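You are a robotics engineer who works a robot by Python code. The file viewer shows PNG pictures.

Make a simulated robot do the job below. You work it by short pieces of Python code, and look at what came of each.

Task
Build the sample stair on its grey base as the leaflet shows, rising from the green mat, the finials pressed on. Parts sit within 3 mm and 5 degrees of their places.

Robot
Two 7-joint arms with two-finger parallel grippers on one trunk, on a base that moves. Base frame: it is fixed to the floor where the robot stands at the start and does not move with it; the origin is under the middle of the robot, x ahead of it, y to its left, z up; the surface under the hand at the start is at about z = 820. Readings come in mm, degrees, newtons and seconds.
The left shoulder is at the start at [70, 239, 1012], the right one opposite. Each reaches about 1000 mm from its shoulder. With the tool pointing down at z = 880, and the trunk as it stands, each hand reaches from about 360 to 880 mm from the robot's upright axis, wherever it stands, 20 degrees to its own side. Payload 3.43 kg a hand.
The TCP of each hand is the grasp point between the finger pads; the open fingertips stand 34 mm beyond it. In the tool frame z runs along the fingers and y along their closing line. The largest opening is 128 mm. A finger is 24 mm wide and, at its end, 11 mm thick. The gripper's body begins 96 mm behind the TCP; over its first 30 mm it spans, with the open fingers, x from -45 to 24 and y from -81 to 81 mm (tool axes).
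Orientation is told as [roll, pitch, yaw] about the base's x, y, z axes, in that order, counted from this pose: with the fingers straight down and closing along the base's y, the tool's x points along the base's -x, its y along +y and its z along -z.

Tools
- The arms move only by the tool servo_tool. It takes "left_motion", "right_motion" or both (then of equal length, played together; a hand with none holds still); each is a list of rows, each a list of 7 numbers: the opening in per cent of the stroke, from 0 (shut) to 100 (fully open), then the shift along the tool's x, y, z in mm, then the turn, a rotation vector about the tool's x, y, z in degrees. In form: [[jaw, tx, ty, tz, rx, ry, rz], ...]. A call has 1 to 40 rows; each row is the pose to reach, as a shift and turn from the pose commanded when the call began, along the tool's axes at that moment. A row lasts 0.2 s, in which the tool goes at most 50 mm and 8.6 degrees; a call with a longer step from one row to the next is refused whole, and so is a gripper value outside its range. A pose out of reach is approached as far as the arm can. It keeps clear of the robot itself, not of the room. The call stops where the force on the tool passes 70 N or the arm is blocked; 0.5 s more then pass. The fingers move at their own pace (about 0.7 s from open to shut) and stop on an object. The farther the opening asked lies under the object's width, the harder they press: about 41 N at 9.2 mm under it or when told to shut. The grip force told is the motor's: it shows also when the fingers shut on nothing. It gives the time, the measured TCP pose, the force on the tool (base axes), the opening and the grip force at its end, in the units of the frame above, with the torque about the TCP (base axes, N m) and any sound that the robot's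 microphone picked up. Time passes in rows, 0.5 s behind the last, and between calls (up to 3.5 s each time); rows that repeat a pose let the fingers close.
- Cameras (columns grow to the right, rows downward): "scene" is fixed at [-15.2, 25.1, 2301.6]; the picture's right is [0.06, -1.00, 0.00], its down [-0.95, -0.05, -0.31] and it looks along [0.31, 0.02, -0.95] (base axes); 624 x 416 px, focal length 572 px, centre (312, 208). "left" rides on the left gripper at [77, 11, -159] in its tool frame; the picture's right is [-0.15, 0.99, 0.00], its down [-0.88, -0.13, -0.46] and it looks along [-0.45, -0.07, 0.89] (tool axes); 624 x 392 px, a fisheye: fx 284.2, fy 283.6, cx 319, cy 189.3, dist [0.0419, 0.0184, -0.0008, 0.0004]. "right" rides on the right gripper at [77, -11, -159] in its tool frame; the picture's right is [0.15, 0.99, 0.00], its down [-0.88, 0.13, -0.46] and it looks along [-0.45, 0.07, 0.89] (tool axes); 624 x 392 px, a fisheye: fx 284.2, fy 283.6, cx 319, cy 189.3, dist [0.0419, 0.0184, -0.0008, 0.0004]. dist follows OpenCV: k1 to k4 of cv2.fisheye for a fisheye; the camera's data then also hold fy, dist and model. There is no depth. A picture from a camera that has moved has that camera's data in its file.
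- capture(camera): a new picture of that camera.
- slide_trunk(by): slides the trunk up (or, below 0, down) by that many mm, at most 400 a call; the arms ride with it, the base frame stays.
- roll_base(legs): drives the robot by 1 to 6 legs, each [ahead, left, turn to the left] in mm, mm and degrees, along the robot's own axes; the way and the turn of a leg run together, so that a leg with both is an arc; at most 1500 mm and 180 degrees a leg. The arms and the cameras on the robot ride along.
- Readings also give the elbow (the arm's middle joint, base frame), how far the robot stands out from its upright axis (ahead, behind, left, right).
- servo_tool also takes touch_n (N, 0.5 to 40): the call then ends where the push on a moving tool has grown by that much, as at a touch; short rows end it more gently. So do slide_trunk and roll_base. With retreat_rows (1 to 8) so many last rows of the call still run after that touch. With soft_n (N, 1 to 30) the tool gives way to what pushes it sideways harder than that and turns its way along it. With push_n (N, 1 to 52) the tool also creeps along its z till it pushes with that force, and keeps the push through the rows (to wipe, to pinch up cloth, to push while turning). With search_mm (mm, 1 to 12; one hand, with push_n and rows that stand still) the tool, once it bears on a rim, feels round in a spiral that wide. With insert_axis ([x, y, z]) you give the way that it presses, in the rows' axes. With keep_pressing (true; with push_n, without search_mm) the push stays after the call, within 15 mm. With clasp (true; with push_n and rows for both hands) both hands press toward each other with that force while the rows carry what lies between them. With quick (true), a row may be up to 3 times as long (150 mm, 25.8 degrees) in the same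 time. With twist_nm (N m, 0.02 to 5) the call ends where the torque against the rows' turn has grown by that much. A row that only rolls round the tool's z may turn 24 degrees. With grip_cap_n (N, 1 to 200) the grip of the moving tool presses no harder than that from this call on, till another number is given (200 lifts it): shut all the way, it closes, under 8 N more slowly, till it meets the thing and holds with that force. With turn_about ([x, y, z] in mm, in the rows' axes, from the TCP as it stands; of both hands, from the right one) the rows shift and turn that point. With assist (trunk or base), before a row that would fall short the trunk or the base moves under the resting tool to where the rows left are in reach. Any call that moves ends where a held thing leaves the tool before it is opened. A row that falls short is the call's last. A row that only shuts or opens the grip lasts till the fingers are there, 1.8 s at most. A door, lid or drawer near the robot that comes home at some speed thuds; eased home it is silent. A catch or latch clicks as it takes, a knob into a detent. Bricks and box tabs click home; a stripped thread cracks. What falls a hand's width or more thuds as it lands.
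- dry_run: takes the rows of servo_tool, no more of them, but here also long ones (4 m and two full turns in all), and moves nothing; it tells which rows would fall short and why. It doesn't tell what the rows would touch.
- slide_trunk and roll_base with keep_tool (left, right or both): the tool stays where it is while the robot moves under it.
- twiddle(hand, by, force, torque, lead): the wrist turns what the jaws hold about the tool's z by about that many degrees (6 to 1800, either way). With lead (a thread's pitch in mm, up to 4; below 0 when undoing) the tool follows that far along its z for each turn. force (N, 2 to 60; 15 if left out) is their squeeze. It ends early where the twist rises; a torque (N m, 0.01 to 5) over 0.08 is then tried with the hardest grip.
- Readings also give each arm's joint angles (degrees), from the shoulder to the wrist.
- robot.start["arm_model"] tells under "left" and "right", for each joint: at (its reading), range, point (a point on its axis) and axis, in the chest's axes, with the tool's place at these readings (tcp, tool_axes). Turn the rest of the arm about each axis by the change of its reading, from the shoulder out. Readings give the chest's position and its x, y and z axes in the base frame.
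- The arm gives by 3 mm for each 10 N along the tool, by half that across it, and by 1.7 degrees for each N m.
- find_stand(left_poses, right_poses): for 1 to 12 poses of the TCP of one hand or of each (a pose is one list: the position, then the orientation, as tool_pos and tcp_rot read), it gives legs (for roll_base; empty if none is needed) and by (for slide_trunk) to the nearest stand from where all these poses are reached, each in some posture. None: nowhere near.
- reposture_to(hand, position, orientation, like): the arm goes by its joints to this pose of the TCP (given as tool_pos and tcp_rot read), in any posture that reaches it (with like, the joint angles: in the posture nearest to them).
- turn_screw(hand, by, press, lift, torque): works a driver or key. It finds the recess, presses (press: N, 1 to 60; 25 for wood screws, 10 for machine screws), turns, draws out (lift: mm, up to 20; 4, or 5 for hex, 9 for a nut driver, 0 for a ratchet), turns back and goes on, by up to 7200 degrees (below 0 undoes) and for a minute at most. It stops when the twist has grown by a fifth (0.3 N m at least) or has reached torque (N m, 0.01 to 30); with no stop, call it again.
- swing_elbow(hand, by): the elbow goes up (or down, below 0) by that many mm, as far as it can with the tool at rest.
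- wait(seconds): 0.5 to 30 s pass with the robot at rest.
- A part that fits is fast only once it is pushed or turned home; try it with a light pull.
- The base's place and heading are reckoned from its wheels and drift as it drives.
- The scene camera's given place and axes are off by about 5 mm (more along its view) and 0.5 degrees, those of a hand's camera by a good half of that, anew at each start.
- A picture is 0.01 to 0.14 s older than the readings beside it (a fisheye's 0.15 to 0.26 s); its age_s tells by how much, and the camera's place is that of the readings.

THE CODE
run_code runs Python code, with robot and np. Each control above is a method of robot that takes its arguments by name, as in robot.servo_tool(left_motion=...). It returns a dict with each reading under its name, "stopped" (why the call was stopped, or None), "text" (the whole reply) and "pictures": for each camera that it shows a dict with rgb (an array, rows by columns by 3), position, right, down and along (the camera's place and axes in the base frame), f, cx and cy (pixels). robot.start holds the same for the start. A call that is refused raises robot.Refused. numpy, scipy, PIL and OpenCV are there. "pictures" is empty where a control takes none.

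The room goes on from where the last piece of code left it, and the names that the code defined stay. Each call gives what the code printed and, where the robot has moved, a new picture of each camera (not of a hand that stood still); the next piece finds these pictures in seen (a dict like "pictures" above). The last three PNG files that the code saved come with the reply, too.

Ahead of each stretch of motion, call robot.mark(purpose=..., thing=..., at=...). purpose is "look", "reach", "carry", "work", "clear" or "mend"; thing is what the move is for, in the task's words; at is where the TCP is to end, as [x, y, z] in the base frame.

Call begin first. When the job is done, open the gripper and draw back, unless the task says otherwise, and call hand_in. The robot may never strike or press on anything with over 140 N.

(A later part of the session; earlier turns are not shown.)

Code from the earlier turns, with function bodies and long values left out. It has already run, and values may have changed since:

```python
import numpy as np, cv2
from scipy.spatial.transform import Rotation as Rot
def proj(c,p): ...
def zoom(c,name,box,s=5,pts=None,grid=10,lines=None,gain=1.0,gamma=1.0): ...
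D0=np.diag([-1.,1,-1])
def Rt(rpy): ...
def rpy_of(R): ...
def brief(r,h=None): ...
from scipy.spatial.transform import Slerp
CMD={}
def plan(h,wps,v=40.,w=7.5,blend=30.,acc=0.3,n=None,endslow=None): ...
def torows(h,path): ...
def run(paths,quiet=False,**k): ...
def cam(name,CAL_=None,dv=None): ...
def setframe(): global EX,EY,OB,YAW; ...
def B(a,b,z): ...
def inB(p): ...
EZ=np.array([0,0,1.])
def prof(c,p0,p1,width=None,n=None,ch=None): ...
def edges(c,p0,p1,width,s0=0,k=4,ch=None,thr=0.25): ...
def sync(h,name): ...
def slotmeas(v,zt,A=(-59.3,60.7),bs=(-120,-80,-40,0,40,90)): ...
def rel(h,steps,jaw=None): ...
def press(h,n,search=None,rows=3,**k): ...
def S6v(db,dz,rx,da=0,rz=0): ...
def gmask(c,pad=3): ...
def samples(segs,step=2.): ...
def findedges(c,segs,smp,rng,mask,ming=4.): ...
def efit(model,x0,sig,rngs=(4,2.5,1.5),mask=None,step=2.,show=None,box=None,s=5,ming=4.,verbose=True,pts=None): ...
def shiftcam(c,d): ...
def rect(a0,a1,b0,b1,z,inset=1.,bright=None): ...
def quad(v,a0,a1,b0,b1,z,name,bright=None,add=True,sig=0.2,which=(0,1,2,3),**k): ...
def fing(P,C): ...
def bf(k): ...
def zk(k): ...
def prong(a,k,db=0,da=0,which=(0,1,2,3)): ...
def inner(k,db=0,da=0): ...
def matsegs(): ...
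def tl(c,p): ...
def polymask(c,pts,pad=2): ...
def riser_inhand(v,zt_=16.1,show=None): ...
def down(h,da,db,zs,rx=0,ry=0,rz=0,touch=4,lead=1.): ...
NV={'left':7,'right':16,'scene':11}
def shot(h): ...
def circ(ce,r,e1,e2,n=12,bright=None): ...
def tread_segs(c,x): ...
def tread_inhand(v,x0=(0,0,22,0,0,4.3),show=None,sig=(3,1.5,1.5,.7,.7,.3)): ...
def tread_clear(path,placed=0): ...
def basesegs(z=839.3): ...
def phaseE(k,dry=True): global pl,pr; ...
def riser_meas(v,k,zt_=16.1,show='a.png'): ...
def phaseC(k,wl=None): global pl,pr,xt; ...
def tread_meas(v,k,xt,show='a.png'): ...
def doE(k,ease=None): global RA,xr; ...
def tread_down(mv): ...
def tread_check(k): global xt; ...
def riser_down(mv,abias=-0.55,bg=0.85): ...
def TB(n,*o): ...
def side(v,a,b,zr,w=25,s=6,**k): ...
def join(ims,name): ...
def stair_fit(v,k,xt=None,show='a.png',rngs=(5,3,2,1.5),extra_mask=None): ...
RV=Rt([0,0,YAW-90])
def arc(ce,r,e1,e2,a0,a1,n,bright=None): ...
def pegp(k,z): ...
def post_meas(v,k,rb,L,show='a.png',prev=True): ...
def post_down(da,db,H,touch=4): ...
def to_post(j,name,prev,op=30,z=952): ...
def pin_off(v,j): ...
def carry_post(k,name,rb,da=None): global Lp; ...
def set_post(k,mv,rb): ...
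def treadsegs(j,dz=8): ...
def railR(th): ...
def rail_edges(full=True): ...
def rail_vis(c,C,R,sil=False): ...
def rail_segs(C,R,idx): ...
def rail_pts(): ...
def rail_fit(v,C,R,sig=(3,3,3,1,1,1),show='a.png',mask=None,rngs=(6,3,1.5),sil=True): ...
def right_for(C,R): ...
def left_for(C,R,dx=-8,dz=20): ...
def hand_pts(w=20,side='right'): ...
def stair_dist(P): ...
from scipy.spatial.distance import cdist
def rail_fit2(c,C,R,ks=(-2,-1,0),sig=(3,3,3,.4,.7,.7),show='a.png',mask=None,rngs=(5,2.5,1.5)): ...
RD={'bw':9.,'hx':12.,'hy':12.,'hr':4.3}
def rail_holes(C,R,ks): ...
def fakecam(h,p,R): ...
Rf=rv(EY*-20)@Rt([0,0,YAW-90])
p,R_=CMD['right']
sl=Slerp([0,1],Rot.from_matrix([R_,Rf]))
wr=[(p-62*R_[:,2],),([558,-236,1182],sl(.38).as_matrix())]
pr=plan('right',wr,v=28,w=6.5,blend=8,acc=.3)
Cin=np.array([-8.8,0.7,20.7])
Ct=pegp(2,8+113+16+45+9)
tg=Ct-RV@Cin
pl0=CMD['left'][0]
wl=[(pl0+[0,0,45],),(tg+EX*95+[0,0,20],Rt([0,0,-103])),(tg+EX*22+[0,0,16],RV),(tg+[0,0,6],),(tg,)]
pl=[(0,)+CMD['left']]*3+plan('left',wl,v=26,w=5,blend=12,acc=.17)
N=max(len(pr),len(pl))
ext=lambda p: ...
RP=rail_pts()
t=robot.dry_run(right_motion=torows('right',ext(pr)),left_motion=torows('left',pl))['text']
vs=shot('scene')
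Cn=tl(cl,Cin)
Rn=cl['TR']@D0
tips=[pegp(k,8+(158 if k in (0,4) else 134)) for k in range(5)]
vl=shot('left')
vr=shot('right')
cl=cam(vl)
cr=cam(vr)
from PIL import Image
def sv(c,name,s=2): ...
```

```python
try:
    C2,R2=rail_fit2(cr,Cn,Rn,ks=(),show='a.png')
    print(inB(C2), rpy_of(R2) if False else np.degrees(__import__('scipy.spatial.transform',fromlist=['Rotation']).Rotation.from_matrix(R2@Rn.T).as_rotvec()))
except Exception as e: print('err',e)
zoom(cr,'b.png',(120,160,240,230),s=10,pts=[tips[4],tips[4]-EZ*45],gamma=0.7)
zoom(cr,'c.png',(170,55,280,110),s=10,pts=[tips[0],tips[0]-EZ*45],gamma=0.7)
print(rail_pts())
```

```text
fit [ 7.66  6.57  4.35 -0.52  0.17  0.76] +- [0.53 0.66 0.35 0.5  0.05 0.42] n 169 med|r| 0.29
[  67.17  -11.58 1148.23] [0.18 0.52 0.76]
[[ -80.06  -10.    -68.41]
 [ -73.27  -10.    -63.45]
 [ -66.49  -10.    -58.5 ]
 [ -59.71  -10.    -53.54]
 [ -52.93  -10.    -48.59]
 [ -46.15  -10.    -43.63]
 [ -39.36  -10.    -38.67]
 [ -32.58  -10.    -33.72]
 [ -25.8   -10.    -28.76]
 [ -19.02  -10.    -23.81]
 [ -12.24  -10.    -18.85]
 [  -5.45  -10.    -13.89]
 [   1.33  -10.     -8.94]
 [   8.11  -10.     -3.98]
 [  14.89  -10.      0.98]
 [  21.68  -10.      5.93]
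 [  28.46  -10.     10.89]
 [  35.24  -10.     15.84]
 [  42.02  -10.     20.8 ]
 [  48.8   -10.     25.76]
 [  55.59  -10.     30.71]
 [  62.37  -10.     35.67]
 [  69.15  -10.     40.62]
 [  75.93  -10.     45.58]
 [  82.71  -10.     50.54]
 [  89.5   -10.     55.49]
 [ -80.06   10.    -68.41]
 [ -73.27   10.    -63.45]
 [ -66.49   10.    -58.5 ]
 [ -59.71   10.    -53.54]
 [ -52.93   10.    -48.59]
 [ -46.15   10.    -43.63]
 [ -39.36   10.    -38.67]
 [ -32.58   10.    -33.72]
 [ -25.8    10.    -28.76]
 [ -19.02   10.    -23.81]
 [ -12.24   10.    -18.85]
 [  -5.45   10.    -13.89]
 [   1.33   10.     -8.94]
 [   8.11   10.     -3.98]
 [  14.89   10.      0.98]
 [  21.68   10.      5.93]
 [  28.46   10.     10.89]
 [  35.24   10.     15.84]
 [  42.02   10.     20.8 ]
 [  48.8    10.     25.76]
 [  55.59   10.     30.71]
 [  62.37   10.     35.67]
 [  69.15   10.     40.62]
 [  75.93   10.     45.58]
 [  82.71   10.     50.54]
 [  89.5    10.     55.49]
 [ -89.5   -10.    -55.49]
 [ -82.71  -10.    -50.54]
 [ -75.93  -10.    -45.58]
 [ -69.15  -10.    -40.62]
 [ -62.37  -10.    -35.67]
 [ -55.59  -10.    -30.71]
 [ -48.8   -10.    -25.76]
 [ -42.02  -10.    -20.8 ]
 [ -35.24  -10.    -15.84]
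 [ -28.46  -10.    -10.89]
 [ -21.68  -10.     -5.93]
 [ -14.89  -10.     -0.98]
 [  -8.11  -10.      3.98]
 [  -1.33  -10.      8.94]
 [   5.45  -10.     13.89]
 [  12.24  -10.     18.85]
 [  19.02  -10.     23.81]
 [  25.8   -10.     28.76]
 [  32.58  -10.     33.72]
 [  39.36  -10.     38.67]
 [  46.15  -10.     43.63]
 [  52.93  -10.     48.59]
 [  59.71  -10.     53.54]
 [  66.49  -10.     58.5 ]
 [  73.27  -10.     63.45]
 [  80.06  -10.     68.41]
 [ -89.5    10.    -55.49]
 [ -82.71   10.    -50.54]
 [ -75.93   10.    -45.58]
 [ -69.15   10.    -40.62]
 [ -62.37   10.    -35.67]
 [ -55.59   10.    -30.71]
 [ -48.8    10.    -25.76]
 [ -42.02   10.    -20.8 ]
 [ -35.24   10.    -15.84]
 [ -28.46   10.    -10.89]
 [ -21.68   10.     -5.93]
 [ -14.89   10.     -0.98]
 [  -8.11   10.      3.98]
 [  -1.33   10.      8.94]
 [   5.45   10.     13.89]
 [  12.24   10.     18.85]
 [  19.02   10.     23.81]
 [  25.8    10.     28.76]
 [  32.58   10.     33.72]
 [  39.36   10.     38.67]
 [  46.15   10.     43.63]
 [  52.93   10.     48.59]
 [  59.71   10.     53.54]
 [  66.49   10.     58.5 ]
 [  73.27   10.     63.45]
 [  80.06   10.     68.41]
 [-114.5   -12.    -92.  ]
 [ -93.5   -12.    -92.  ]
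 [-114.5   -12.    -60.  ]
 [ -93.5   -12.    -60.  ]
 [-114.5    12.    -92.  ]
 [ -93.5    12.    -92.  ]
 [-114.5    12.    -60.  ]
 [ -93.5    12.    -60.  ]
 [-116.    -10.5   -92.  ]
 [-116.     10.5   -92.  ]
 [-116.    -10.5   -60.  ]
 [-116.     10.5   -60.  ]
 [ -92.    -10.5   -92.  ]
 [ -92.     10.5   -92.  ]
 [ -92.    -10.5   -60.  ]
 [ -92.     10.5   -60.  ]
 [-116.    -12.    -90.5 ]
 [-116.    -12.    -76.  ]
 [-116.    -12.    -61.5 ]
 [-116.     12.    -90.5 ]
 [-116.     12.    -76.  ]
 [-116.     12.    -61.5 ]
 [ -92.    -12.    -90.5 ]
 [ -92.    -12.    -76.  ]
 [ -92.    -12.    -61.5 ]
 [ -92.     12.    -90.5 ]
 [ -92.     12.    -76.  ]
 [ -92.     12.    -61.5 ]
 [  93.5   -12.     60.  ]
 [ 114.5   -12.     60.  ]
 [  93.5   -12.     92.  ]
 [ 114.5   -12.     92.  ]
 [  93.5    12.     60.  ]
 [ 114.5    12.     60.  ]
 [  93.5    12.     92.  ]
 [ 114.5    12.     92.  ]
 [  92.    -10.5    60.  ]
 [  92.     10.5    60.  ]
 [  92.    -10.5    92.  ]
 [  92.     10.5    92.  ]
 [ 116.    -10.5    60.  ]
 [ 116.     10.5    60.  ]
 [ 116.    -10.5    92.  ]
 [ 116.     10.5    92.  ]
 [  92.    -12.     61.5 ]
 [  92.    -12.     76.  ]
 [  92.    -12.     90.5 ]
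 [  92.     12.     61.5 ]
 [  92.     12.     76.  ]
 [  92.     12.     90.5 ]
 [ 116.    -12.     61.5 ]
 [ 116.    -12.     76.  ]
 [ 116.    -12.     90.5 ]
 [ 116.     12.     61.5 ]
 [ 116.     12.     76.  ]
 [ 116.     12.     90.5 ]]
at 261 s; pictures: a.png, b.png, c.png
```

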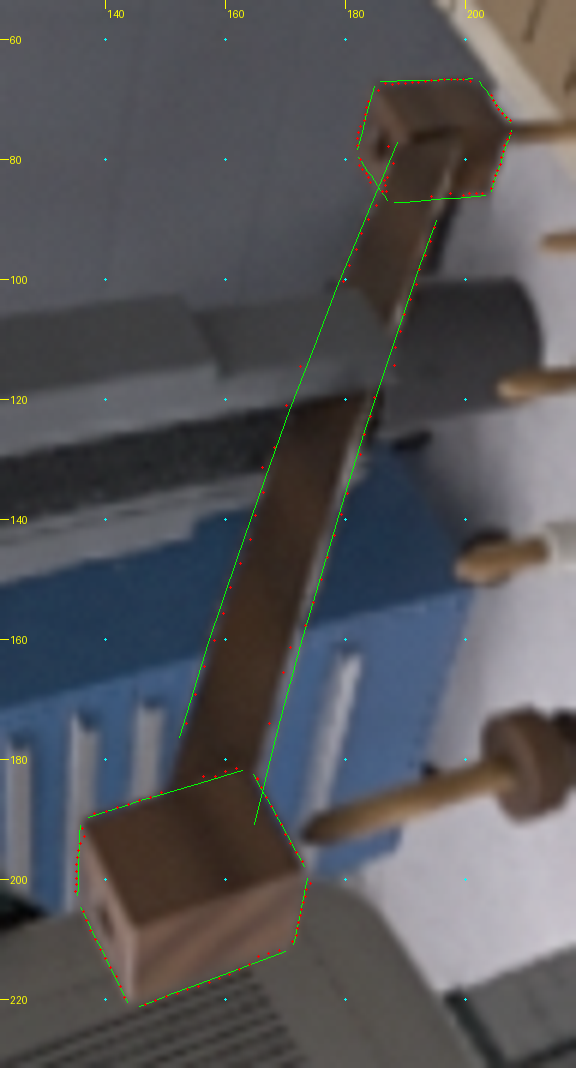

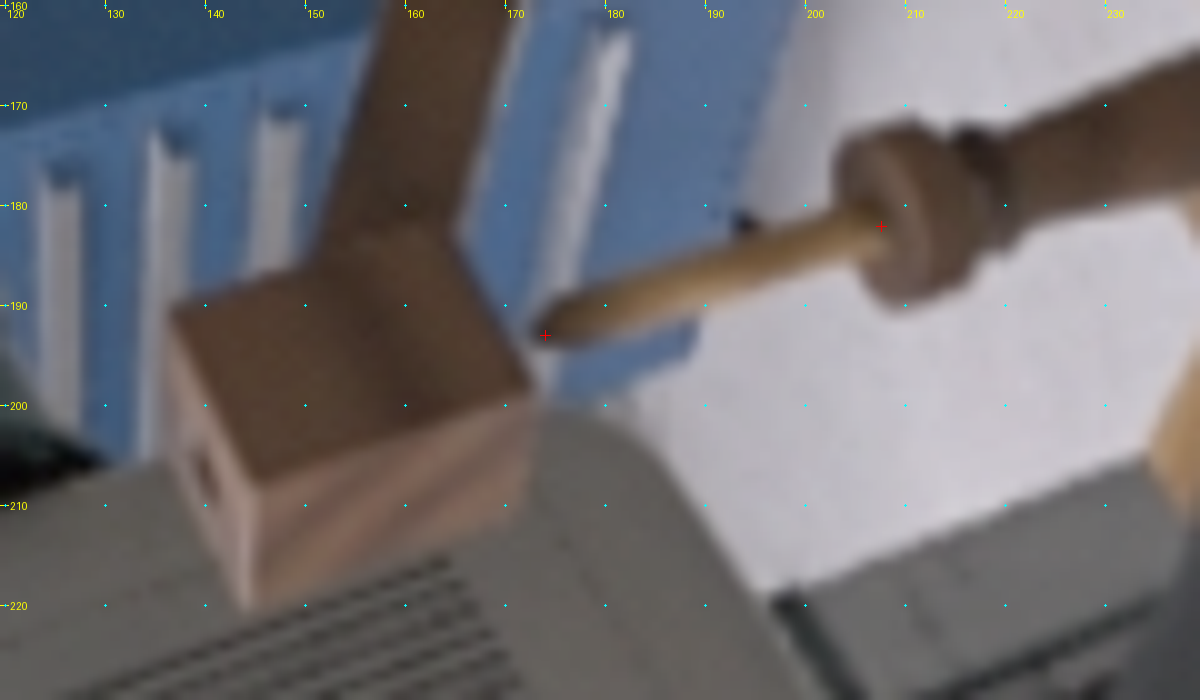

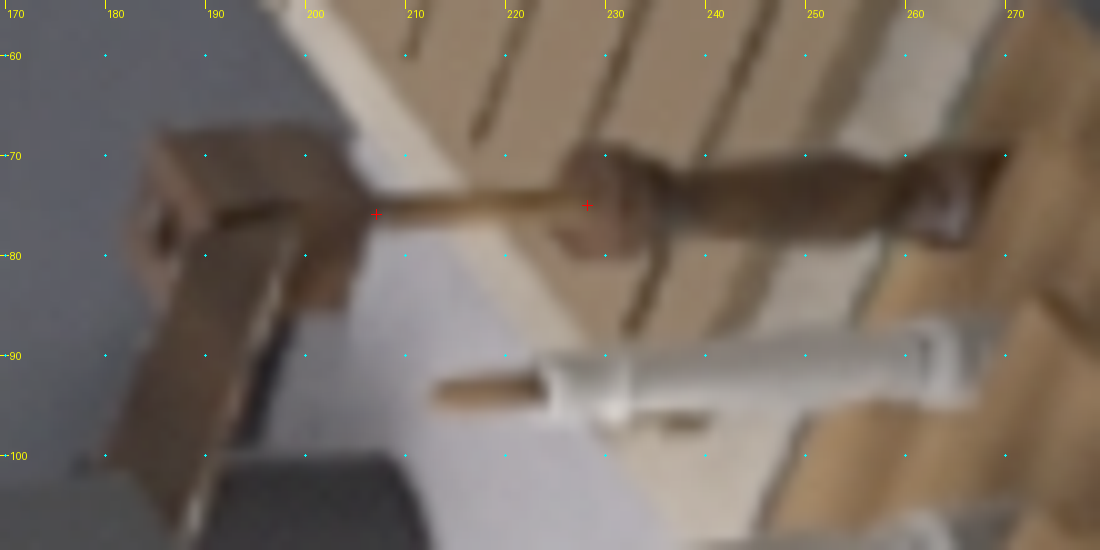

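```python
def P(c,p): return np.array(proj(c,p)).ravel()[:2]
for nm,x,z0,tip,obs in [('hi',104,60,tips[4],[(173.2,192.7),(190,187.3)]),('lo',-104,-92,tips[0],[(209,75.5),(220,75.0)])]:
    ax=[P(cr,C2+R2@np.array([x,0,z0-d])) for d in (-32,0,8,20,40)]
    axn=[P(cr,Cn+Rn@np.array([x,0,z0-d])) for d in (-32,0,8,20,40)]
    print(nm,'fit axis',np.round(ax,1).tolist(),'\n nominal',np.round(axn,1).tolist(),'\n pin',[P(cr,tip-EZ*d).round(1).tolist() for d in (0,20,45)])
    print(' jac a',(P(cr,tip+EX)-P(cr,tip)).round(2),'b',(P(cr,tip+EY)-P(cr,tip)).round(2),'z',(P(cr,tip+EZ)-P(cr,tip)).round(2))
    print(' left jac a',(P(cl,tip+EX)-P(cl,tip)).round(2),'b',(P(cl,tip+EY)-P(cl,tip)).round(2),'z',(P(cl,tip+EZ)-P(cl,tip)).round(2), P(cl,tip), [P(cl,Cn+Rn@np.array([x,0,z0+d])).round(1) for d in (0,32)])
print(inB(cr['position']),inB(cl['position']))
zoom(cl,'a.png',(280,10,335,65),s=16,pts=[tips[0]],gamma=0.55)
cs=cam(vs)
print(P(cs,tips[0]),P(cs,tips[4]))
u,v=P(cs,tips[4]); zoom(cs,'b.png',(int(u)-30,int(v)-25,int(u)+30,int(v)+25),s=16,pts=[tips[4],Cn+Rn@np.array([104,0,92])],gamma=0.7)
u,v=P(cs,tips[0]); zoom(cs,'c.png',(int(u)-30,int(v)-25,int(u)+30,int(v)+25),s=16,pts=[tips[0],Cn+Rn@np.array([-104,0,-60])],gamma=0.7)
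```

```text
hi fit axis [[140.0, 206.2], [167.7, 196.8], [174.3, 194.6], [183.9, 191.4], [199.3, 186.4]] 
 nominal [[140.5, 203.6], [167.2, 194.6], [173.6, 192.5], [182.9, 189.4], [197.9, 184.6]] 
 pin [[174.0, 193.1], [189.5, 188.0], [207.7, 182.1]]
 jac a [ 0.11 -0.52] b [-0.38 -0.69] z [-0.79  0.26]
 left jac a [ 1.28 -0.14] b [-0.12 -0.7 ] z [0.09 1.04] [345.88 331.2 ] [array([345.7, 338.8]), array([348.6, 376.8])]
lo fit axis [[186.3, 77.2], [203.0, 76.4], [207.1, 76.2], [213.0, 75.9], [222.5, 75.6]] 
 nominal [[186.4, 76.8], [202.9, 75.8], [206.9, 75.6], [212.7, 75.4], [222.1, 75.0]] 
 pin [[207.1, 75.9], [216.8, 75.5], [228.3, 75.1]]
 jac a [ 0.16 -0.47] b [-0.24 -0.32] z [-0.49  0.02]
 left jac a [ 1.05 -0.17] b [-0.17 -1.03] z [-0.04 -0.05] [307.26  38.64] [array([306.5,  37. ]), array([304.8,  35. ])]
[ 330.73 -267.78 1309.79] [  69.56   84.13 1326.71]
[292.61 204.06] [390.56 187.8 ]
at 261 s; pictures: a.png, b.png, c.png
```

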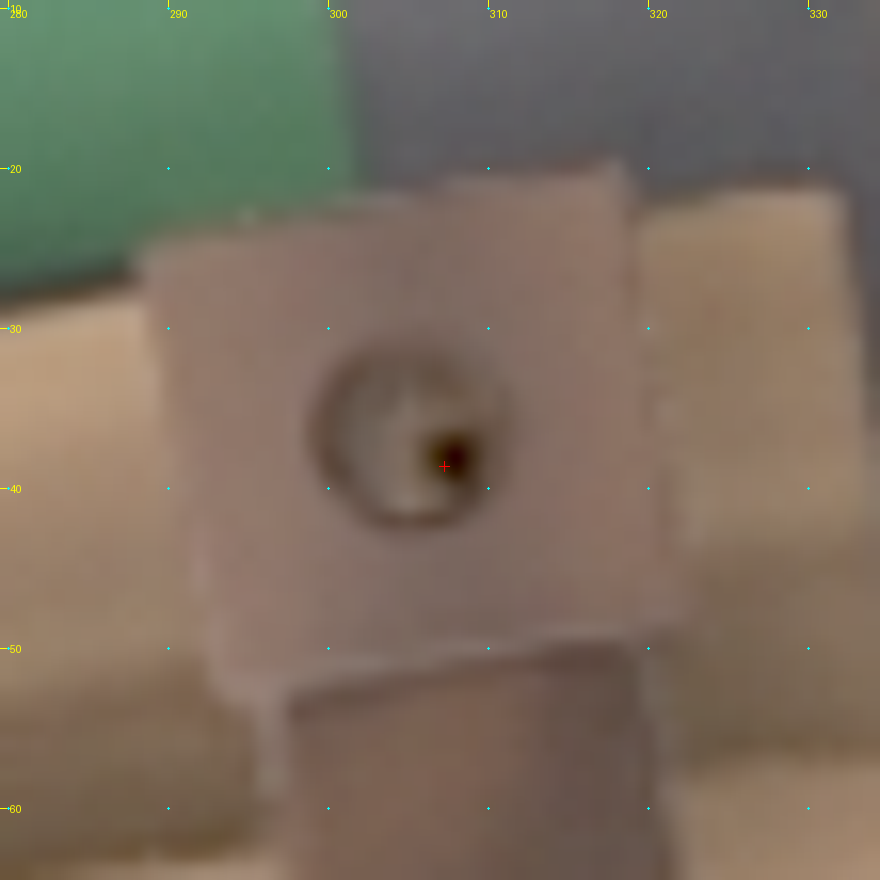

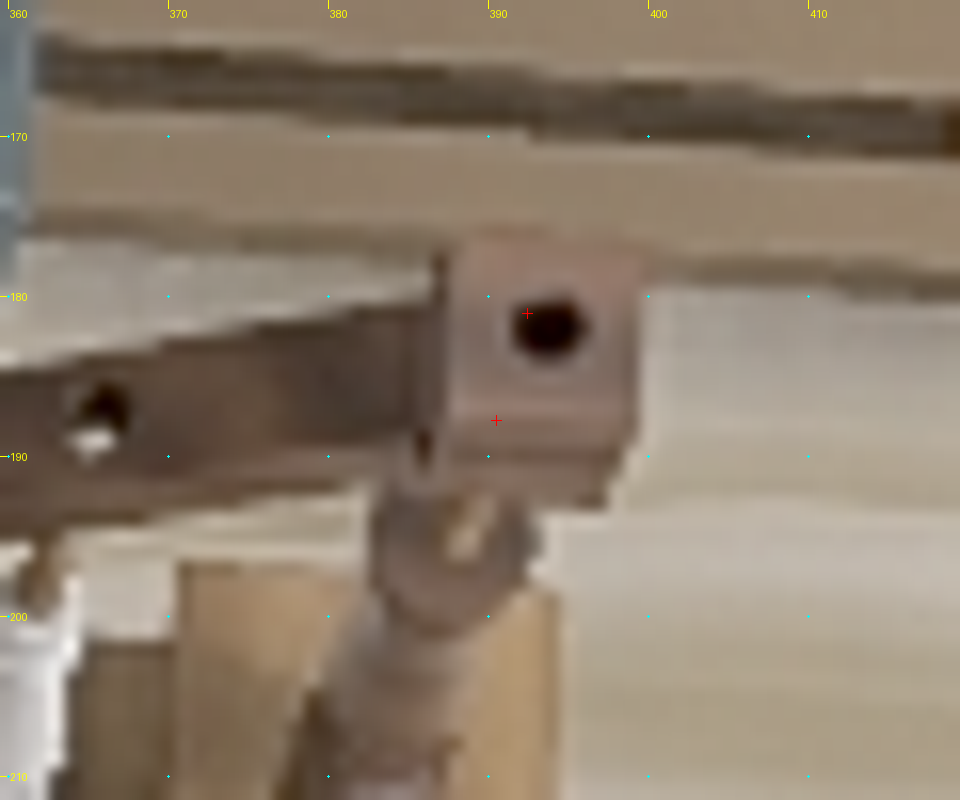

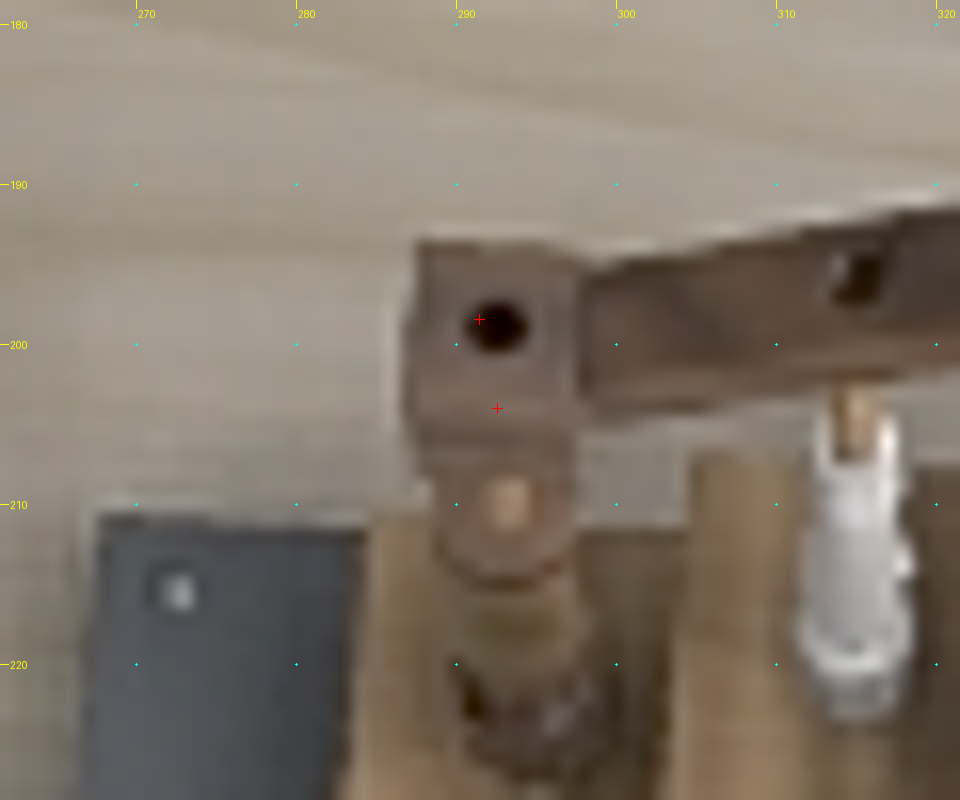

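```python
robot.mark(purpose='carry',thing='handrail',at=[float(x) for x in B(61.4,5.5,1112)])
r=down('left',1.5,0.5,[6,11,16,21,26,31,36],rz=0.25,touch=5,lead=2.)
vl=shot('left'); vr=shot('right'); cl=cam(vl); cr=cam(vr)
zoom(cr,'a.png',(130,50,300,230),s=6,gamma=0.7)
zoom(cl,'b.png',(270,0,370,210),s=5,gamma=0.6)
```

```text
left t 262.7 [  60.03    4.72 1129.4 ] [0.0, -0.4, -90.8] F [-0.1, -0.6, -0.3] M [0.03, -0.03, 0.03] w 19.5  []
at 263 s; pictures: scene, left, a.png, b.png
```

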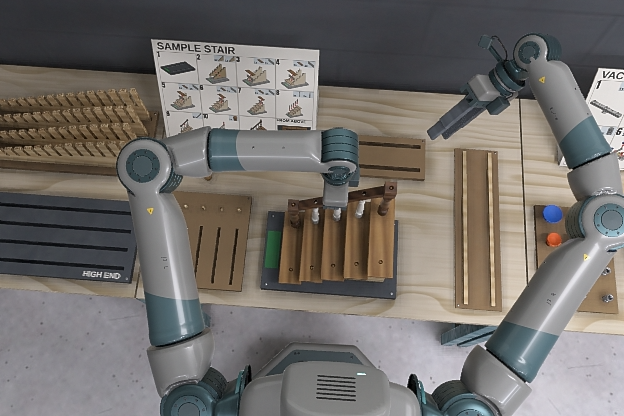

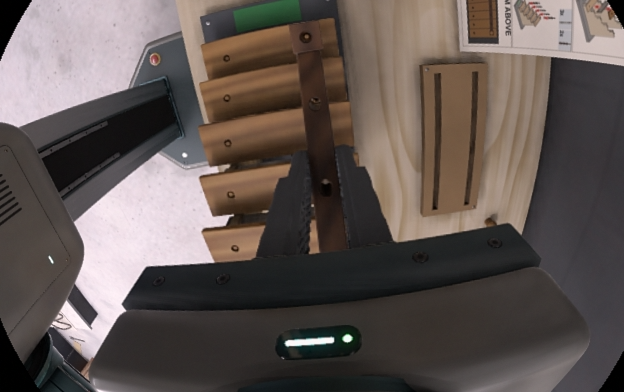

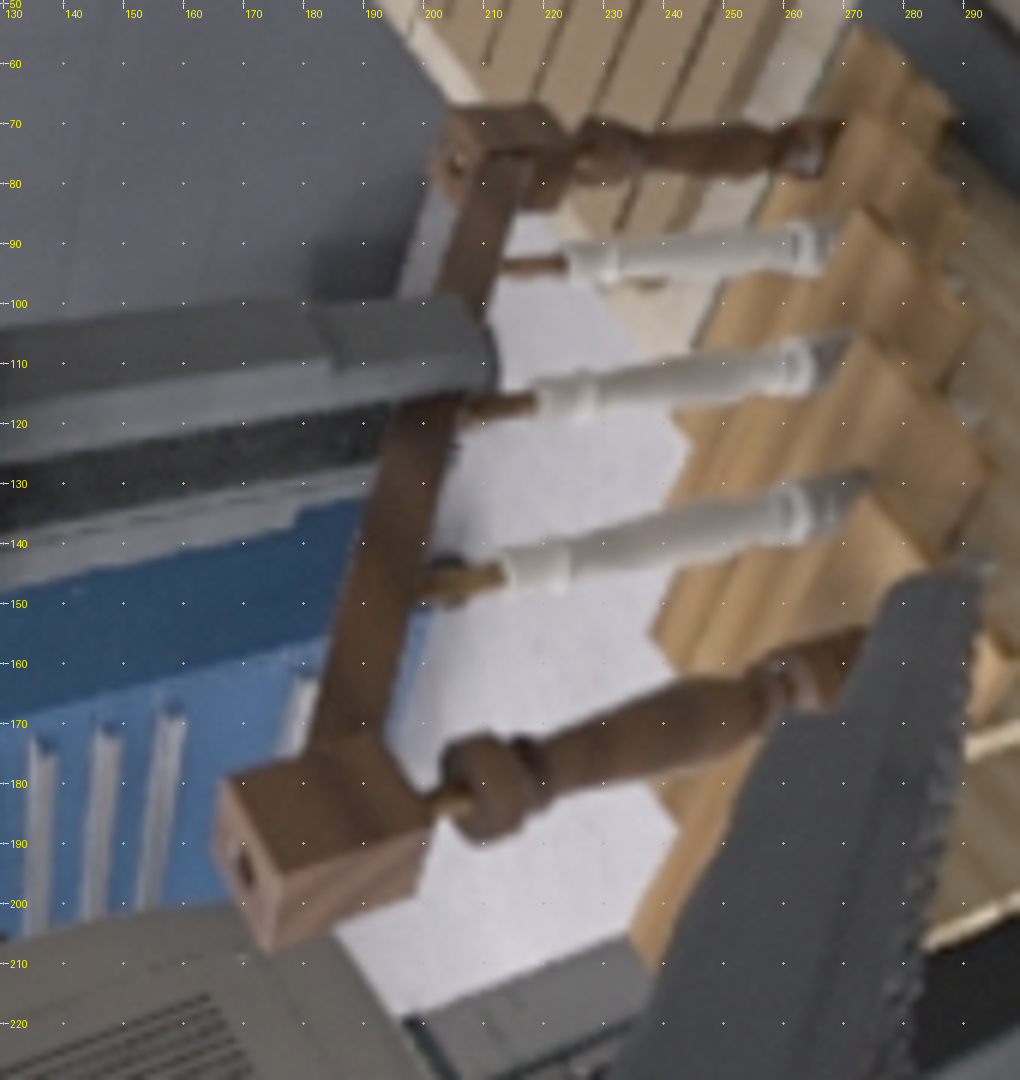

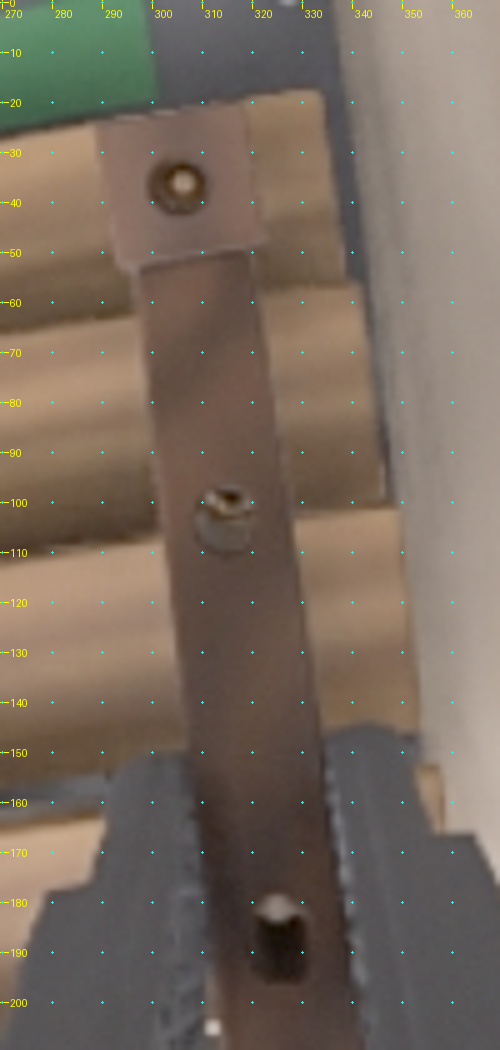

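```python
r=down('left',0.6,0.2,[5,8,11,14,16,18,20,22],touch=5,lead=2.)
vl=shot('left'); vr=shot('right'); cl=cam(vl); cr=cam(vr)
zoom(cr,'a.png',(130,50,300,230),s=6,gamma=0.7)
zoom(cl,'b.png',(270,0,370,210),s=5,gamma=0.6)
```

```text
left t 264.8 [  61.34    4.25 1115.3 ] [0.0, -0.2, -91.0] F [-0.4, 0.0, -0.6] M [0.16, 0.02, -0.01] w 19.5 stopped in row 8 (left hand): the force on the tool changed  []
at 265 s; pictures: scene, left, a.png, b.png
```

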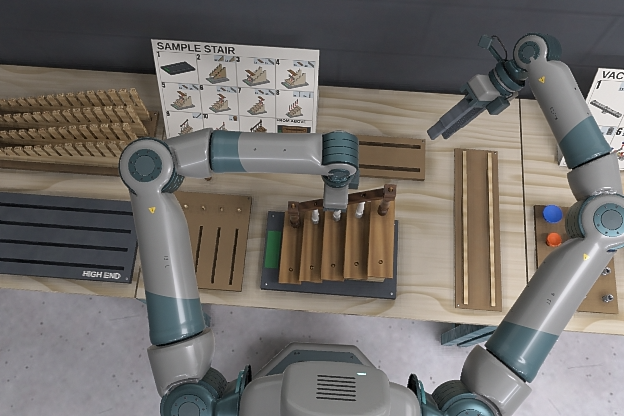

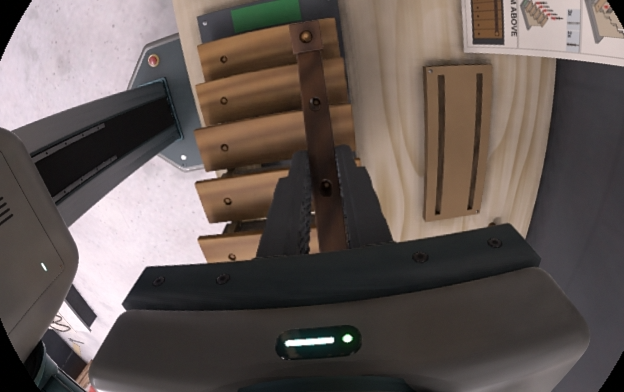

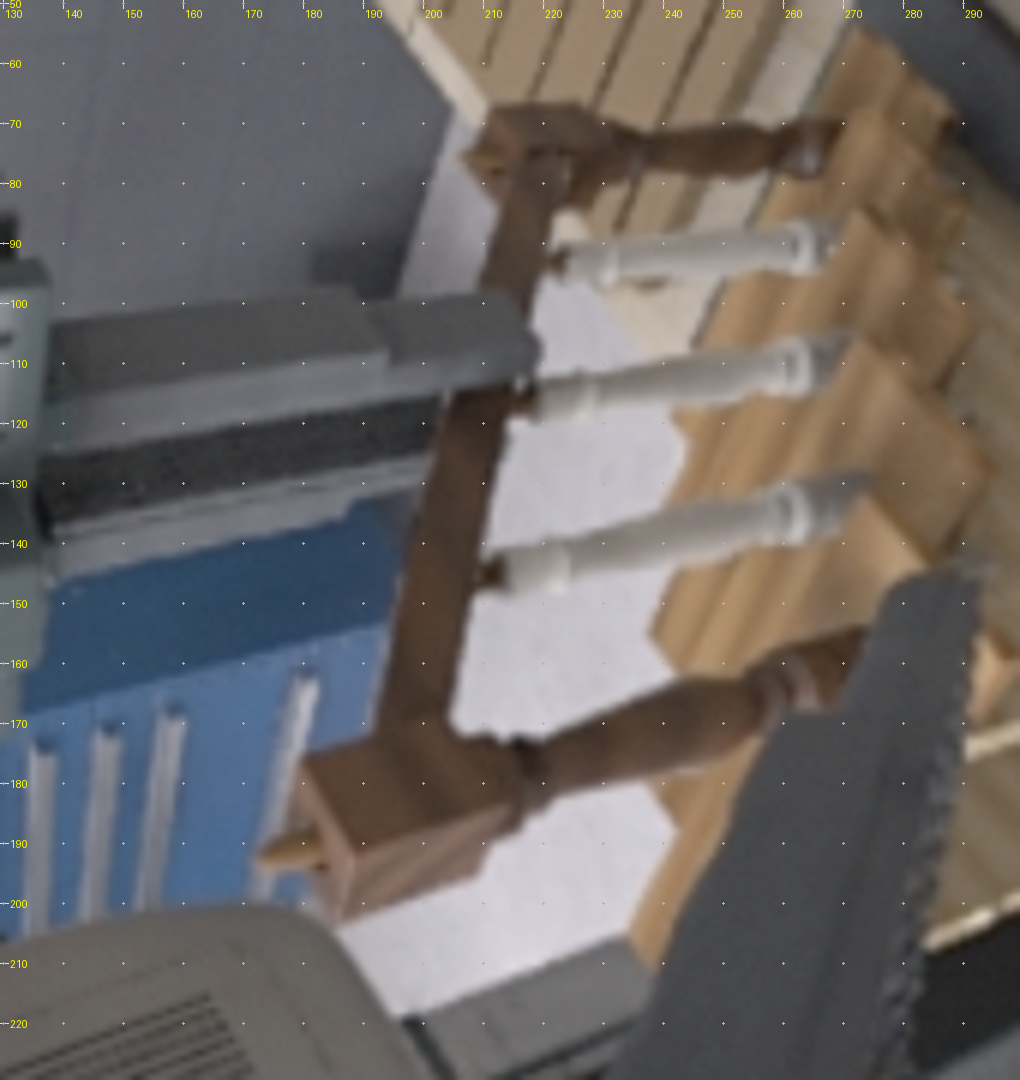

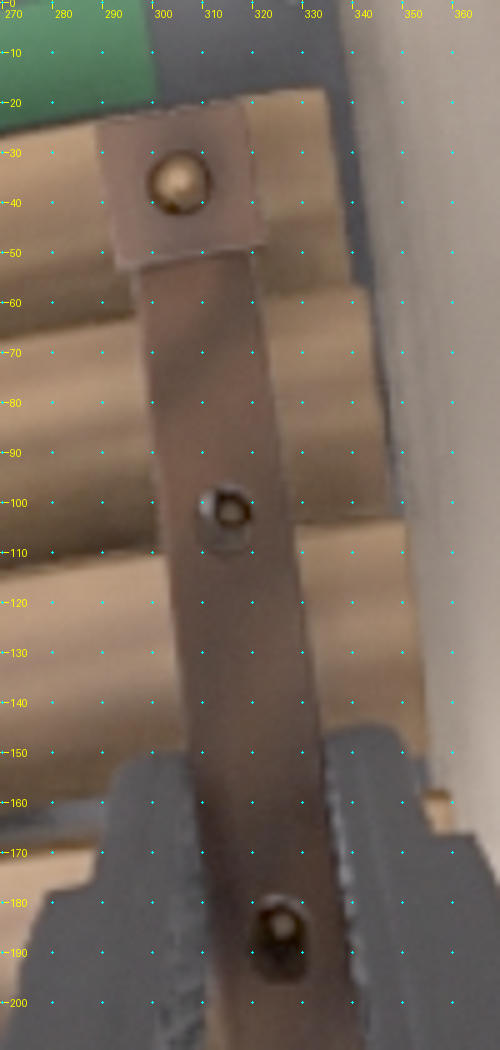

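```python
robot.mark(purpose='work',thing='handrail',at=[float(x) for x in B(61.3,4.3,1112)])
r=press('left',10,rows=4); brief(r,'left'); print(inB(r['left_tool_pos']))
vl=shot('left'); vr=shot('right'); cl=cam(vl); cr=cam(vr)
zoom(cr,'a.png',(160,155,240,215),s=12,gamma=0.6,pts=[tips[4],tips[4]-13*EZ,tips[4]-45*EZ])
zoom(cr,'b.png',(190,55,270,105),s=12,gamma=0.6,pts=[tips[0],tips[0]-13*EZ,tips[0]-45*EZ])
```

```text
left t 265.8 pos [403.8, 1.7, 1115.1] rot [0.0, -0.1, -91.0] F [0.9, -0.5, 11.5] M [0.23, 0.06, -0.02] w 19.5 g 40.5 
   q [107.9, 17.9, -90.7, 106.4, 107.4, -89.6, -2.4] elb [358.7, 340.5, 1342.5] stopped None
   TEXT ["left joints allow a turn about the tool's z of: [170.0, -210.0]"]
left t 265.8 pos [403.8, 1.7, 1115.1] rot [0.0, -0.1, -91.0] F [0.9, -0.5, 11.5] M [0.23, 0.06, -0.02] w 19.5 g 40.5 
   q [107.9, 17.9, -90.7, 106.4, 107.4, -89.6, -2.4] elb [358.7, 340.5, 1342.5] stopped None
[  61.05    4.14 1115.1 ]
at 266 s; pictures: scene, a.png, b.png
```

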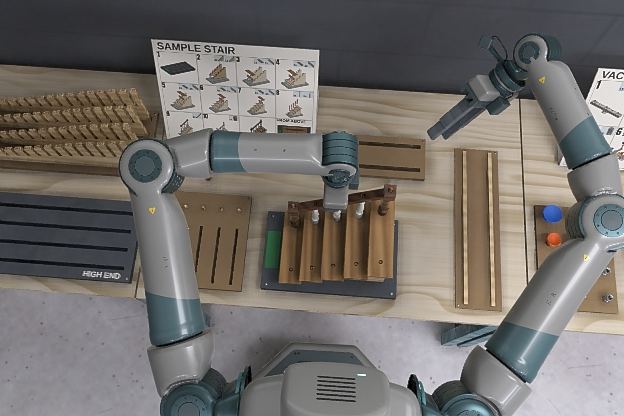

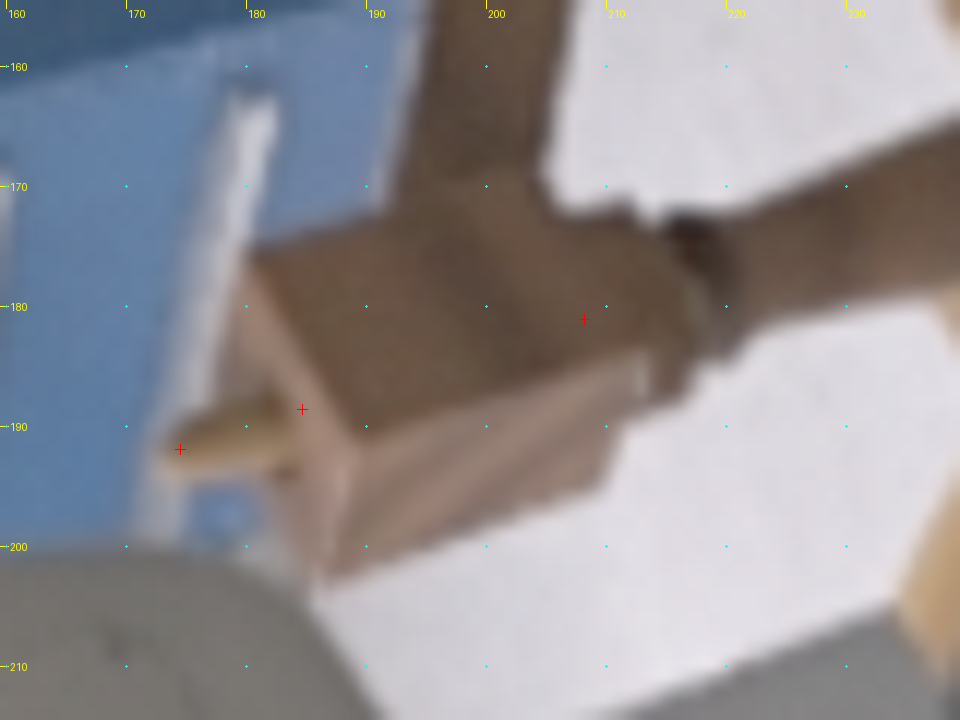

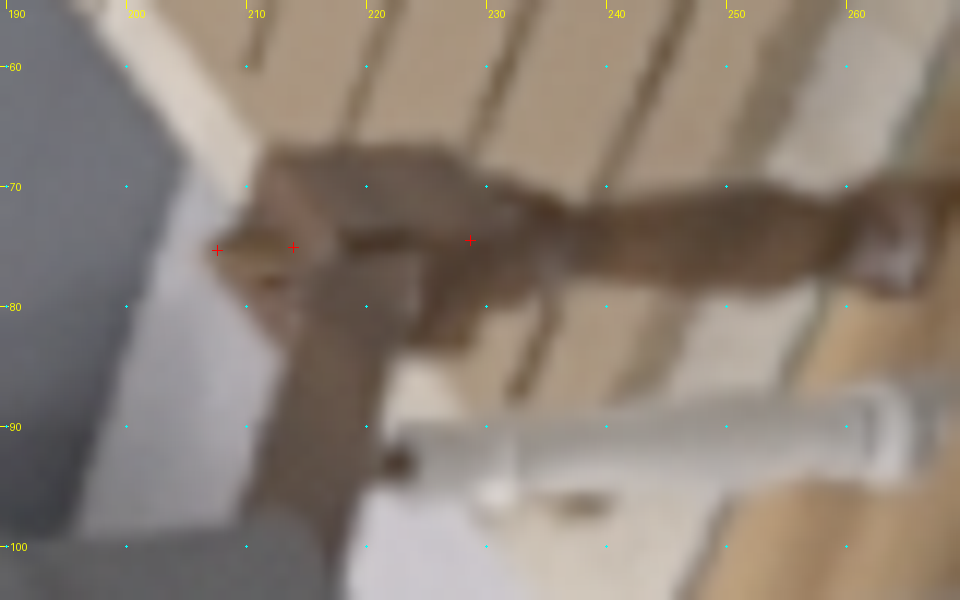

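```python
FR=B(394,-298,833); FL=B(196.3,354.8,835)
import glob,os
names=[n for n in (['L%d'%i for i in range(1,NV['left']+1)]+['R%d'%i for i in range(1,NV['right']+1)])]
def visible(p):
    out=[]
    for n in names:
        try: c=cam(n)
        except Exception as e: continue
        d=p-np.array(c['position']); 
        if d@np.array(c['along'])<=0: continue
        u,v=P(c,p)
        if 15<u<609 and 10<v<270: out.append((n,round(float(np.linalg.norm(d))),int(u),int(v),round(float(np.degrees(np.arcsin(-d[2]/np.linalg.norm(d)))))))
    return out
vR=visible(FR); vL=visible(FL)
print(vR); print(vL)
def tiles(lst,p,file,hw=18,s=7,ncol=5,gamma=0.7):
    from PIL import ImageDraw
    n=len(lst); nr=(n+ncol-1)//ncol; W=2*hw*s
    im=Image.new('RGB',(W*ncol,W*nr))
    for i,nm in enumerate(lst):
        c=cam(nm); u,v=P(c,p); u0,v0=int(round(u))-hw,int(round(v))-hw
        a=(255*(c['rgb']/255.)**gamma).astype(np.uint8)
        t=Image.fromarray(a).crop((u0,v0,u0+2*hw,v0+2*hw)).resize((W,W),Image.BICUBIC)
        d=ImageDraw.Draw(t); d.text((2,2),'%s %d,%d'%(nm,u0,v0),fill=(255,255,0))
        x,y=(u-u0+.5)*s,(v-v0+.5)*s; d.line((x-4,y,x+4,y),fill='red'); d.line((x,y-4,x,y+4),fill='red')
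        im.paste(t,((i%ncol)*W,(i//ncol)*W))
    im.save(file)
tiles([x[0] for x in sorted(vR,key=lambda x:x[1])[:20]],FR,'a.png')
tiles([x[0] for x in sorted(vL,key=lambda x:x[1])[:20]],FL,'b.png')
```

```text
[('L31', 666, 499, 258, 37), ('L32', 661, 500, 262, 36), ('L33', 651, 504, 266, 35), ('L36', 659, 497, 227, 41), ('L37', 641, 502, 235, 40), ('L40', 658, 490, 198, 46), ('L41', 639, 497, 206, 44), ('L44', 661, 485, 169, 50), ('L45', 641, 490, 174, 49), ('L46', 641, 491, 175, 49), ('L47', 595, 478, 122, 56), ('L48', 542, 496, 129, 53), ('L49', 542, 496, 129, 53), ('L50', 704, 483, 217, 45), ('L51', 704, 483, 217, 45), ('L52', 679, 488, 226, 42), ('L53', 670, 491, 230, 42), ('L54', 669, 492, 230, 42), ('R1', 641, 127, 171, 47), ('R2', 515, 380, 204, 58), ('R3', 403, 403, 247, 48), ('R4', 403, 402, 247, 48), ('R10', 382, 354, 244, 51), ('R11', 381, 354, 245, 51), ('R25', 279, 572, 102, 42), ('R28', 222, 489, 70, 57), ('R36', 482, 561, 84, 82), ('R37', 482, 561, 84, 82), ('R38', 482, 561, 83, 82), ('R39', 482, 561, 84, 82), ('R40', 483, 561, 83, 82)]
[('L1', 615, 278, 256, 49), ('L2', 616, 278, 256, 48), ('L4', 432, 411, 268, 43), ('L7', 447, 511, 251, 36), ('L8', 427, 523, 265, 33), ('L11', 497, 527, 230, 37), ('L12', 473, 540, 246, 33), ('L15', 551, 538, 212, 38), ('L16', 531, 550, 224, 35), ('L17', 526, 551, 226, 34), ('L19', 608, 546, 197, 38), ('L20', 585, 559, 209, 35), ('L22', 663, 555, 184, 38), ('L23', 637, 568, 194, 36), ('L24', 318, 416, 161, 61), ('L25', 316, 415, 163, 61), ('L28', 295, 406, 21, 72), ('L29', 295, 406, 21, 72), ('L30', 295, 406, 21, 72), ('L34', 294, 408, 74, 72), ('L35', 294, 409, 72, 72), ('L38', 302, 413, 120, 67), ('L39', 303, 413, 120, 67), ('L42', 337, 414, 200, 55), ('L43', 337, 414, 200, 55), ('R1', 556, 475, 128, 57), ('R23', 568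, 497, 263, 36), ('R26', 625, 509, 250, 37), ('R27', 610, 518, 260, 34), ('R29', 682, 518, 240, 37), ('R30', 669, 527, 248, 35), ('R31', 668, 527, 249, 35), ('R34', 703, 346, 27, 29), ('R35', 704, 346, 26, 29)]
at 266 s; pictures: a.png, b.png
```

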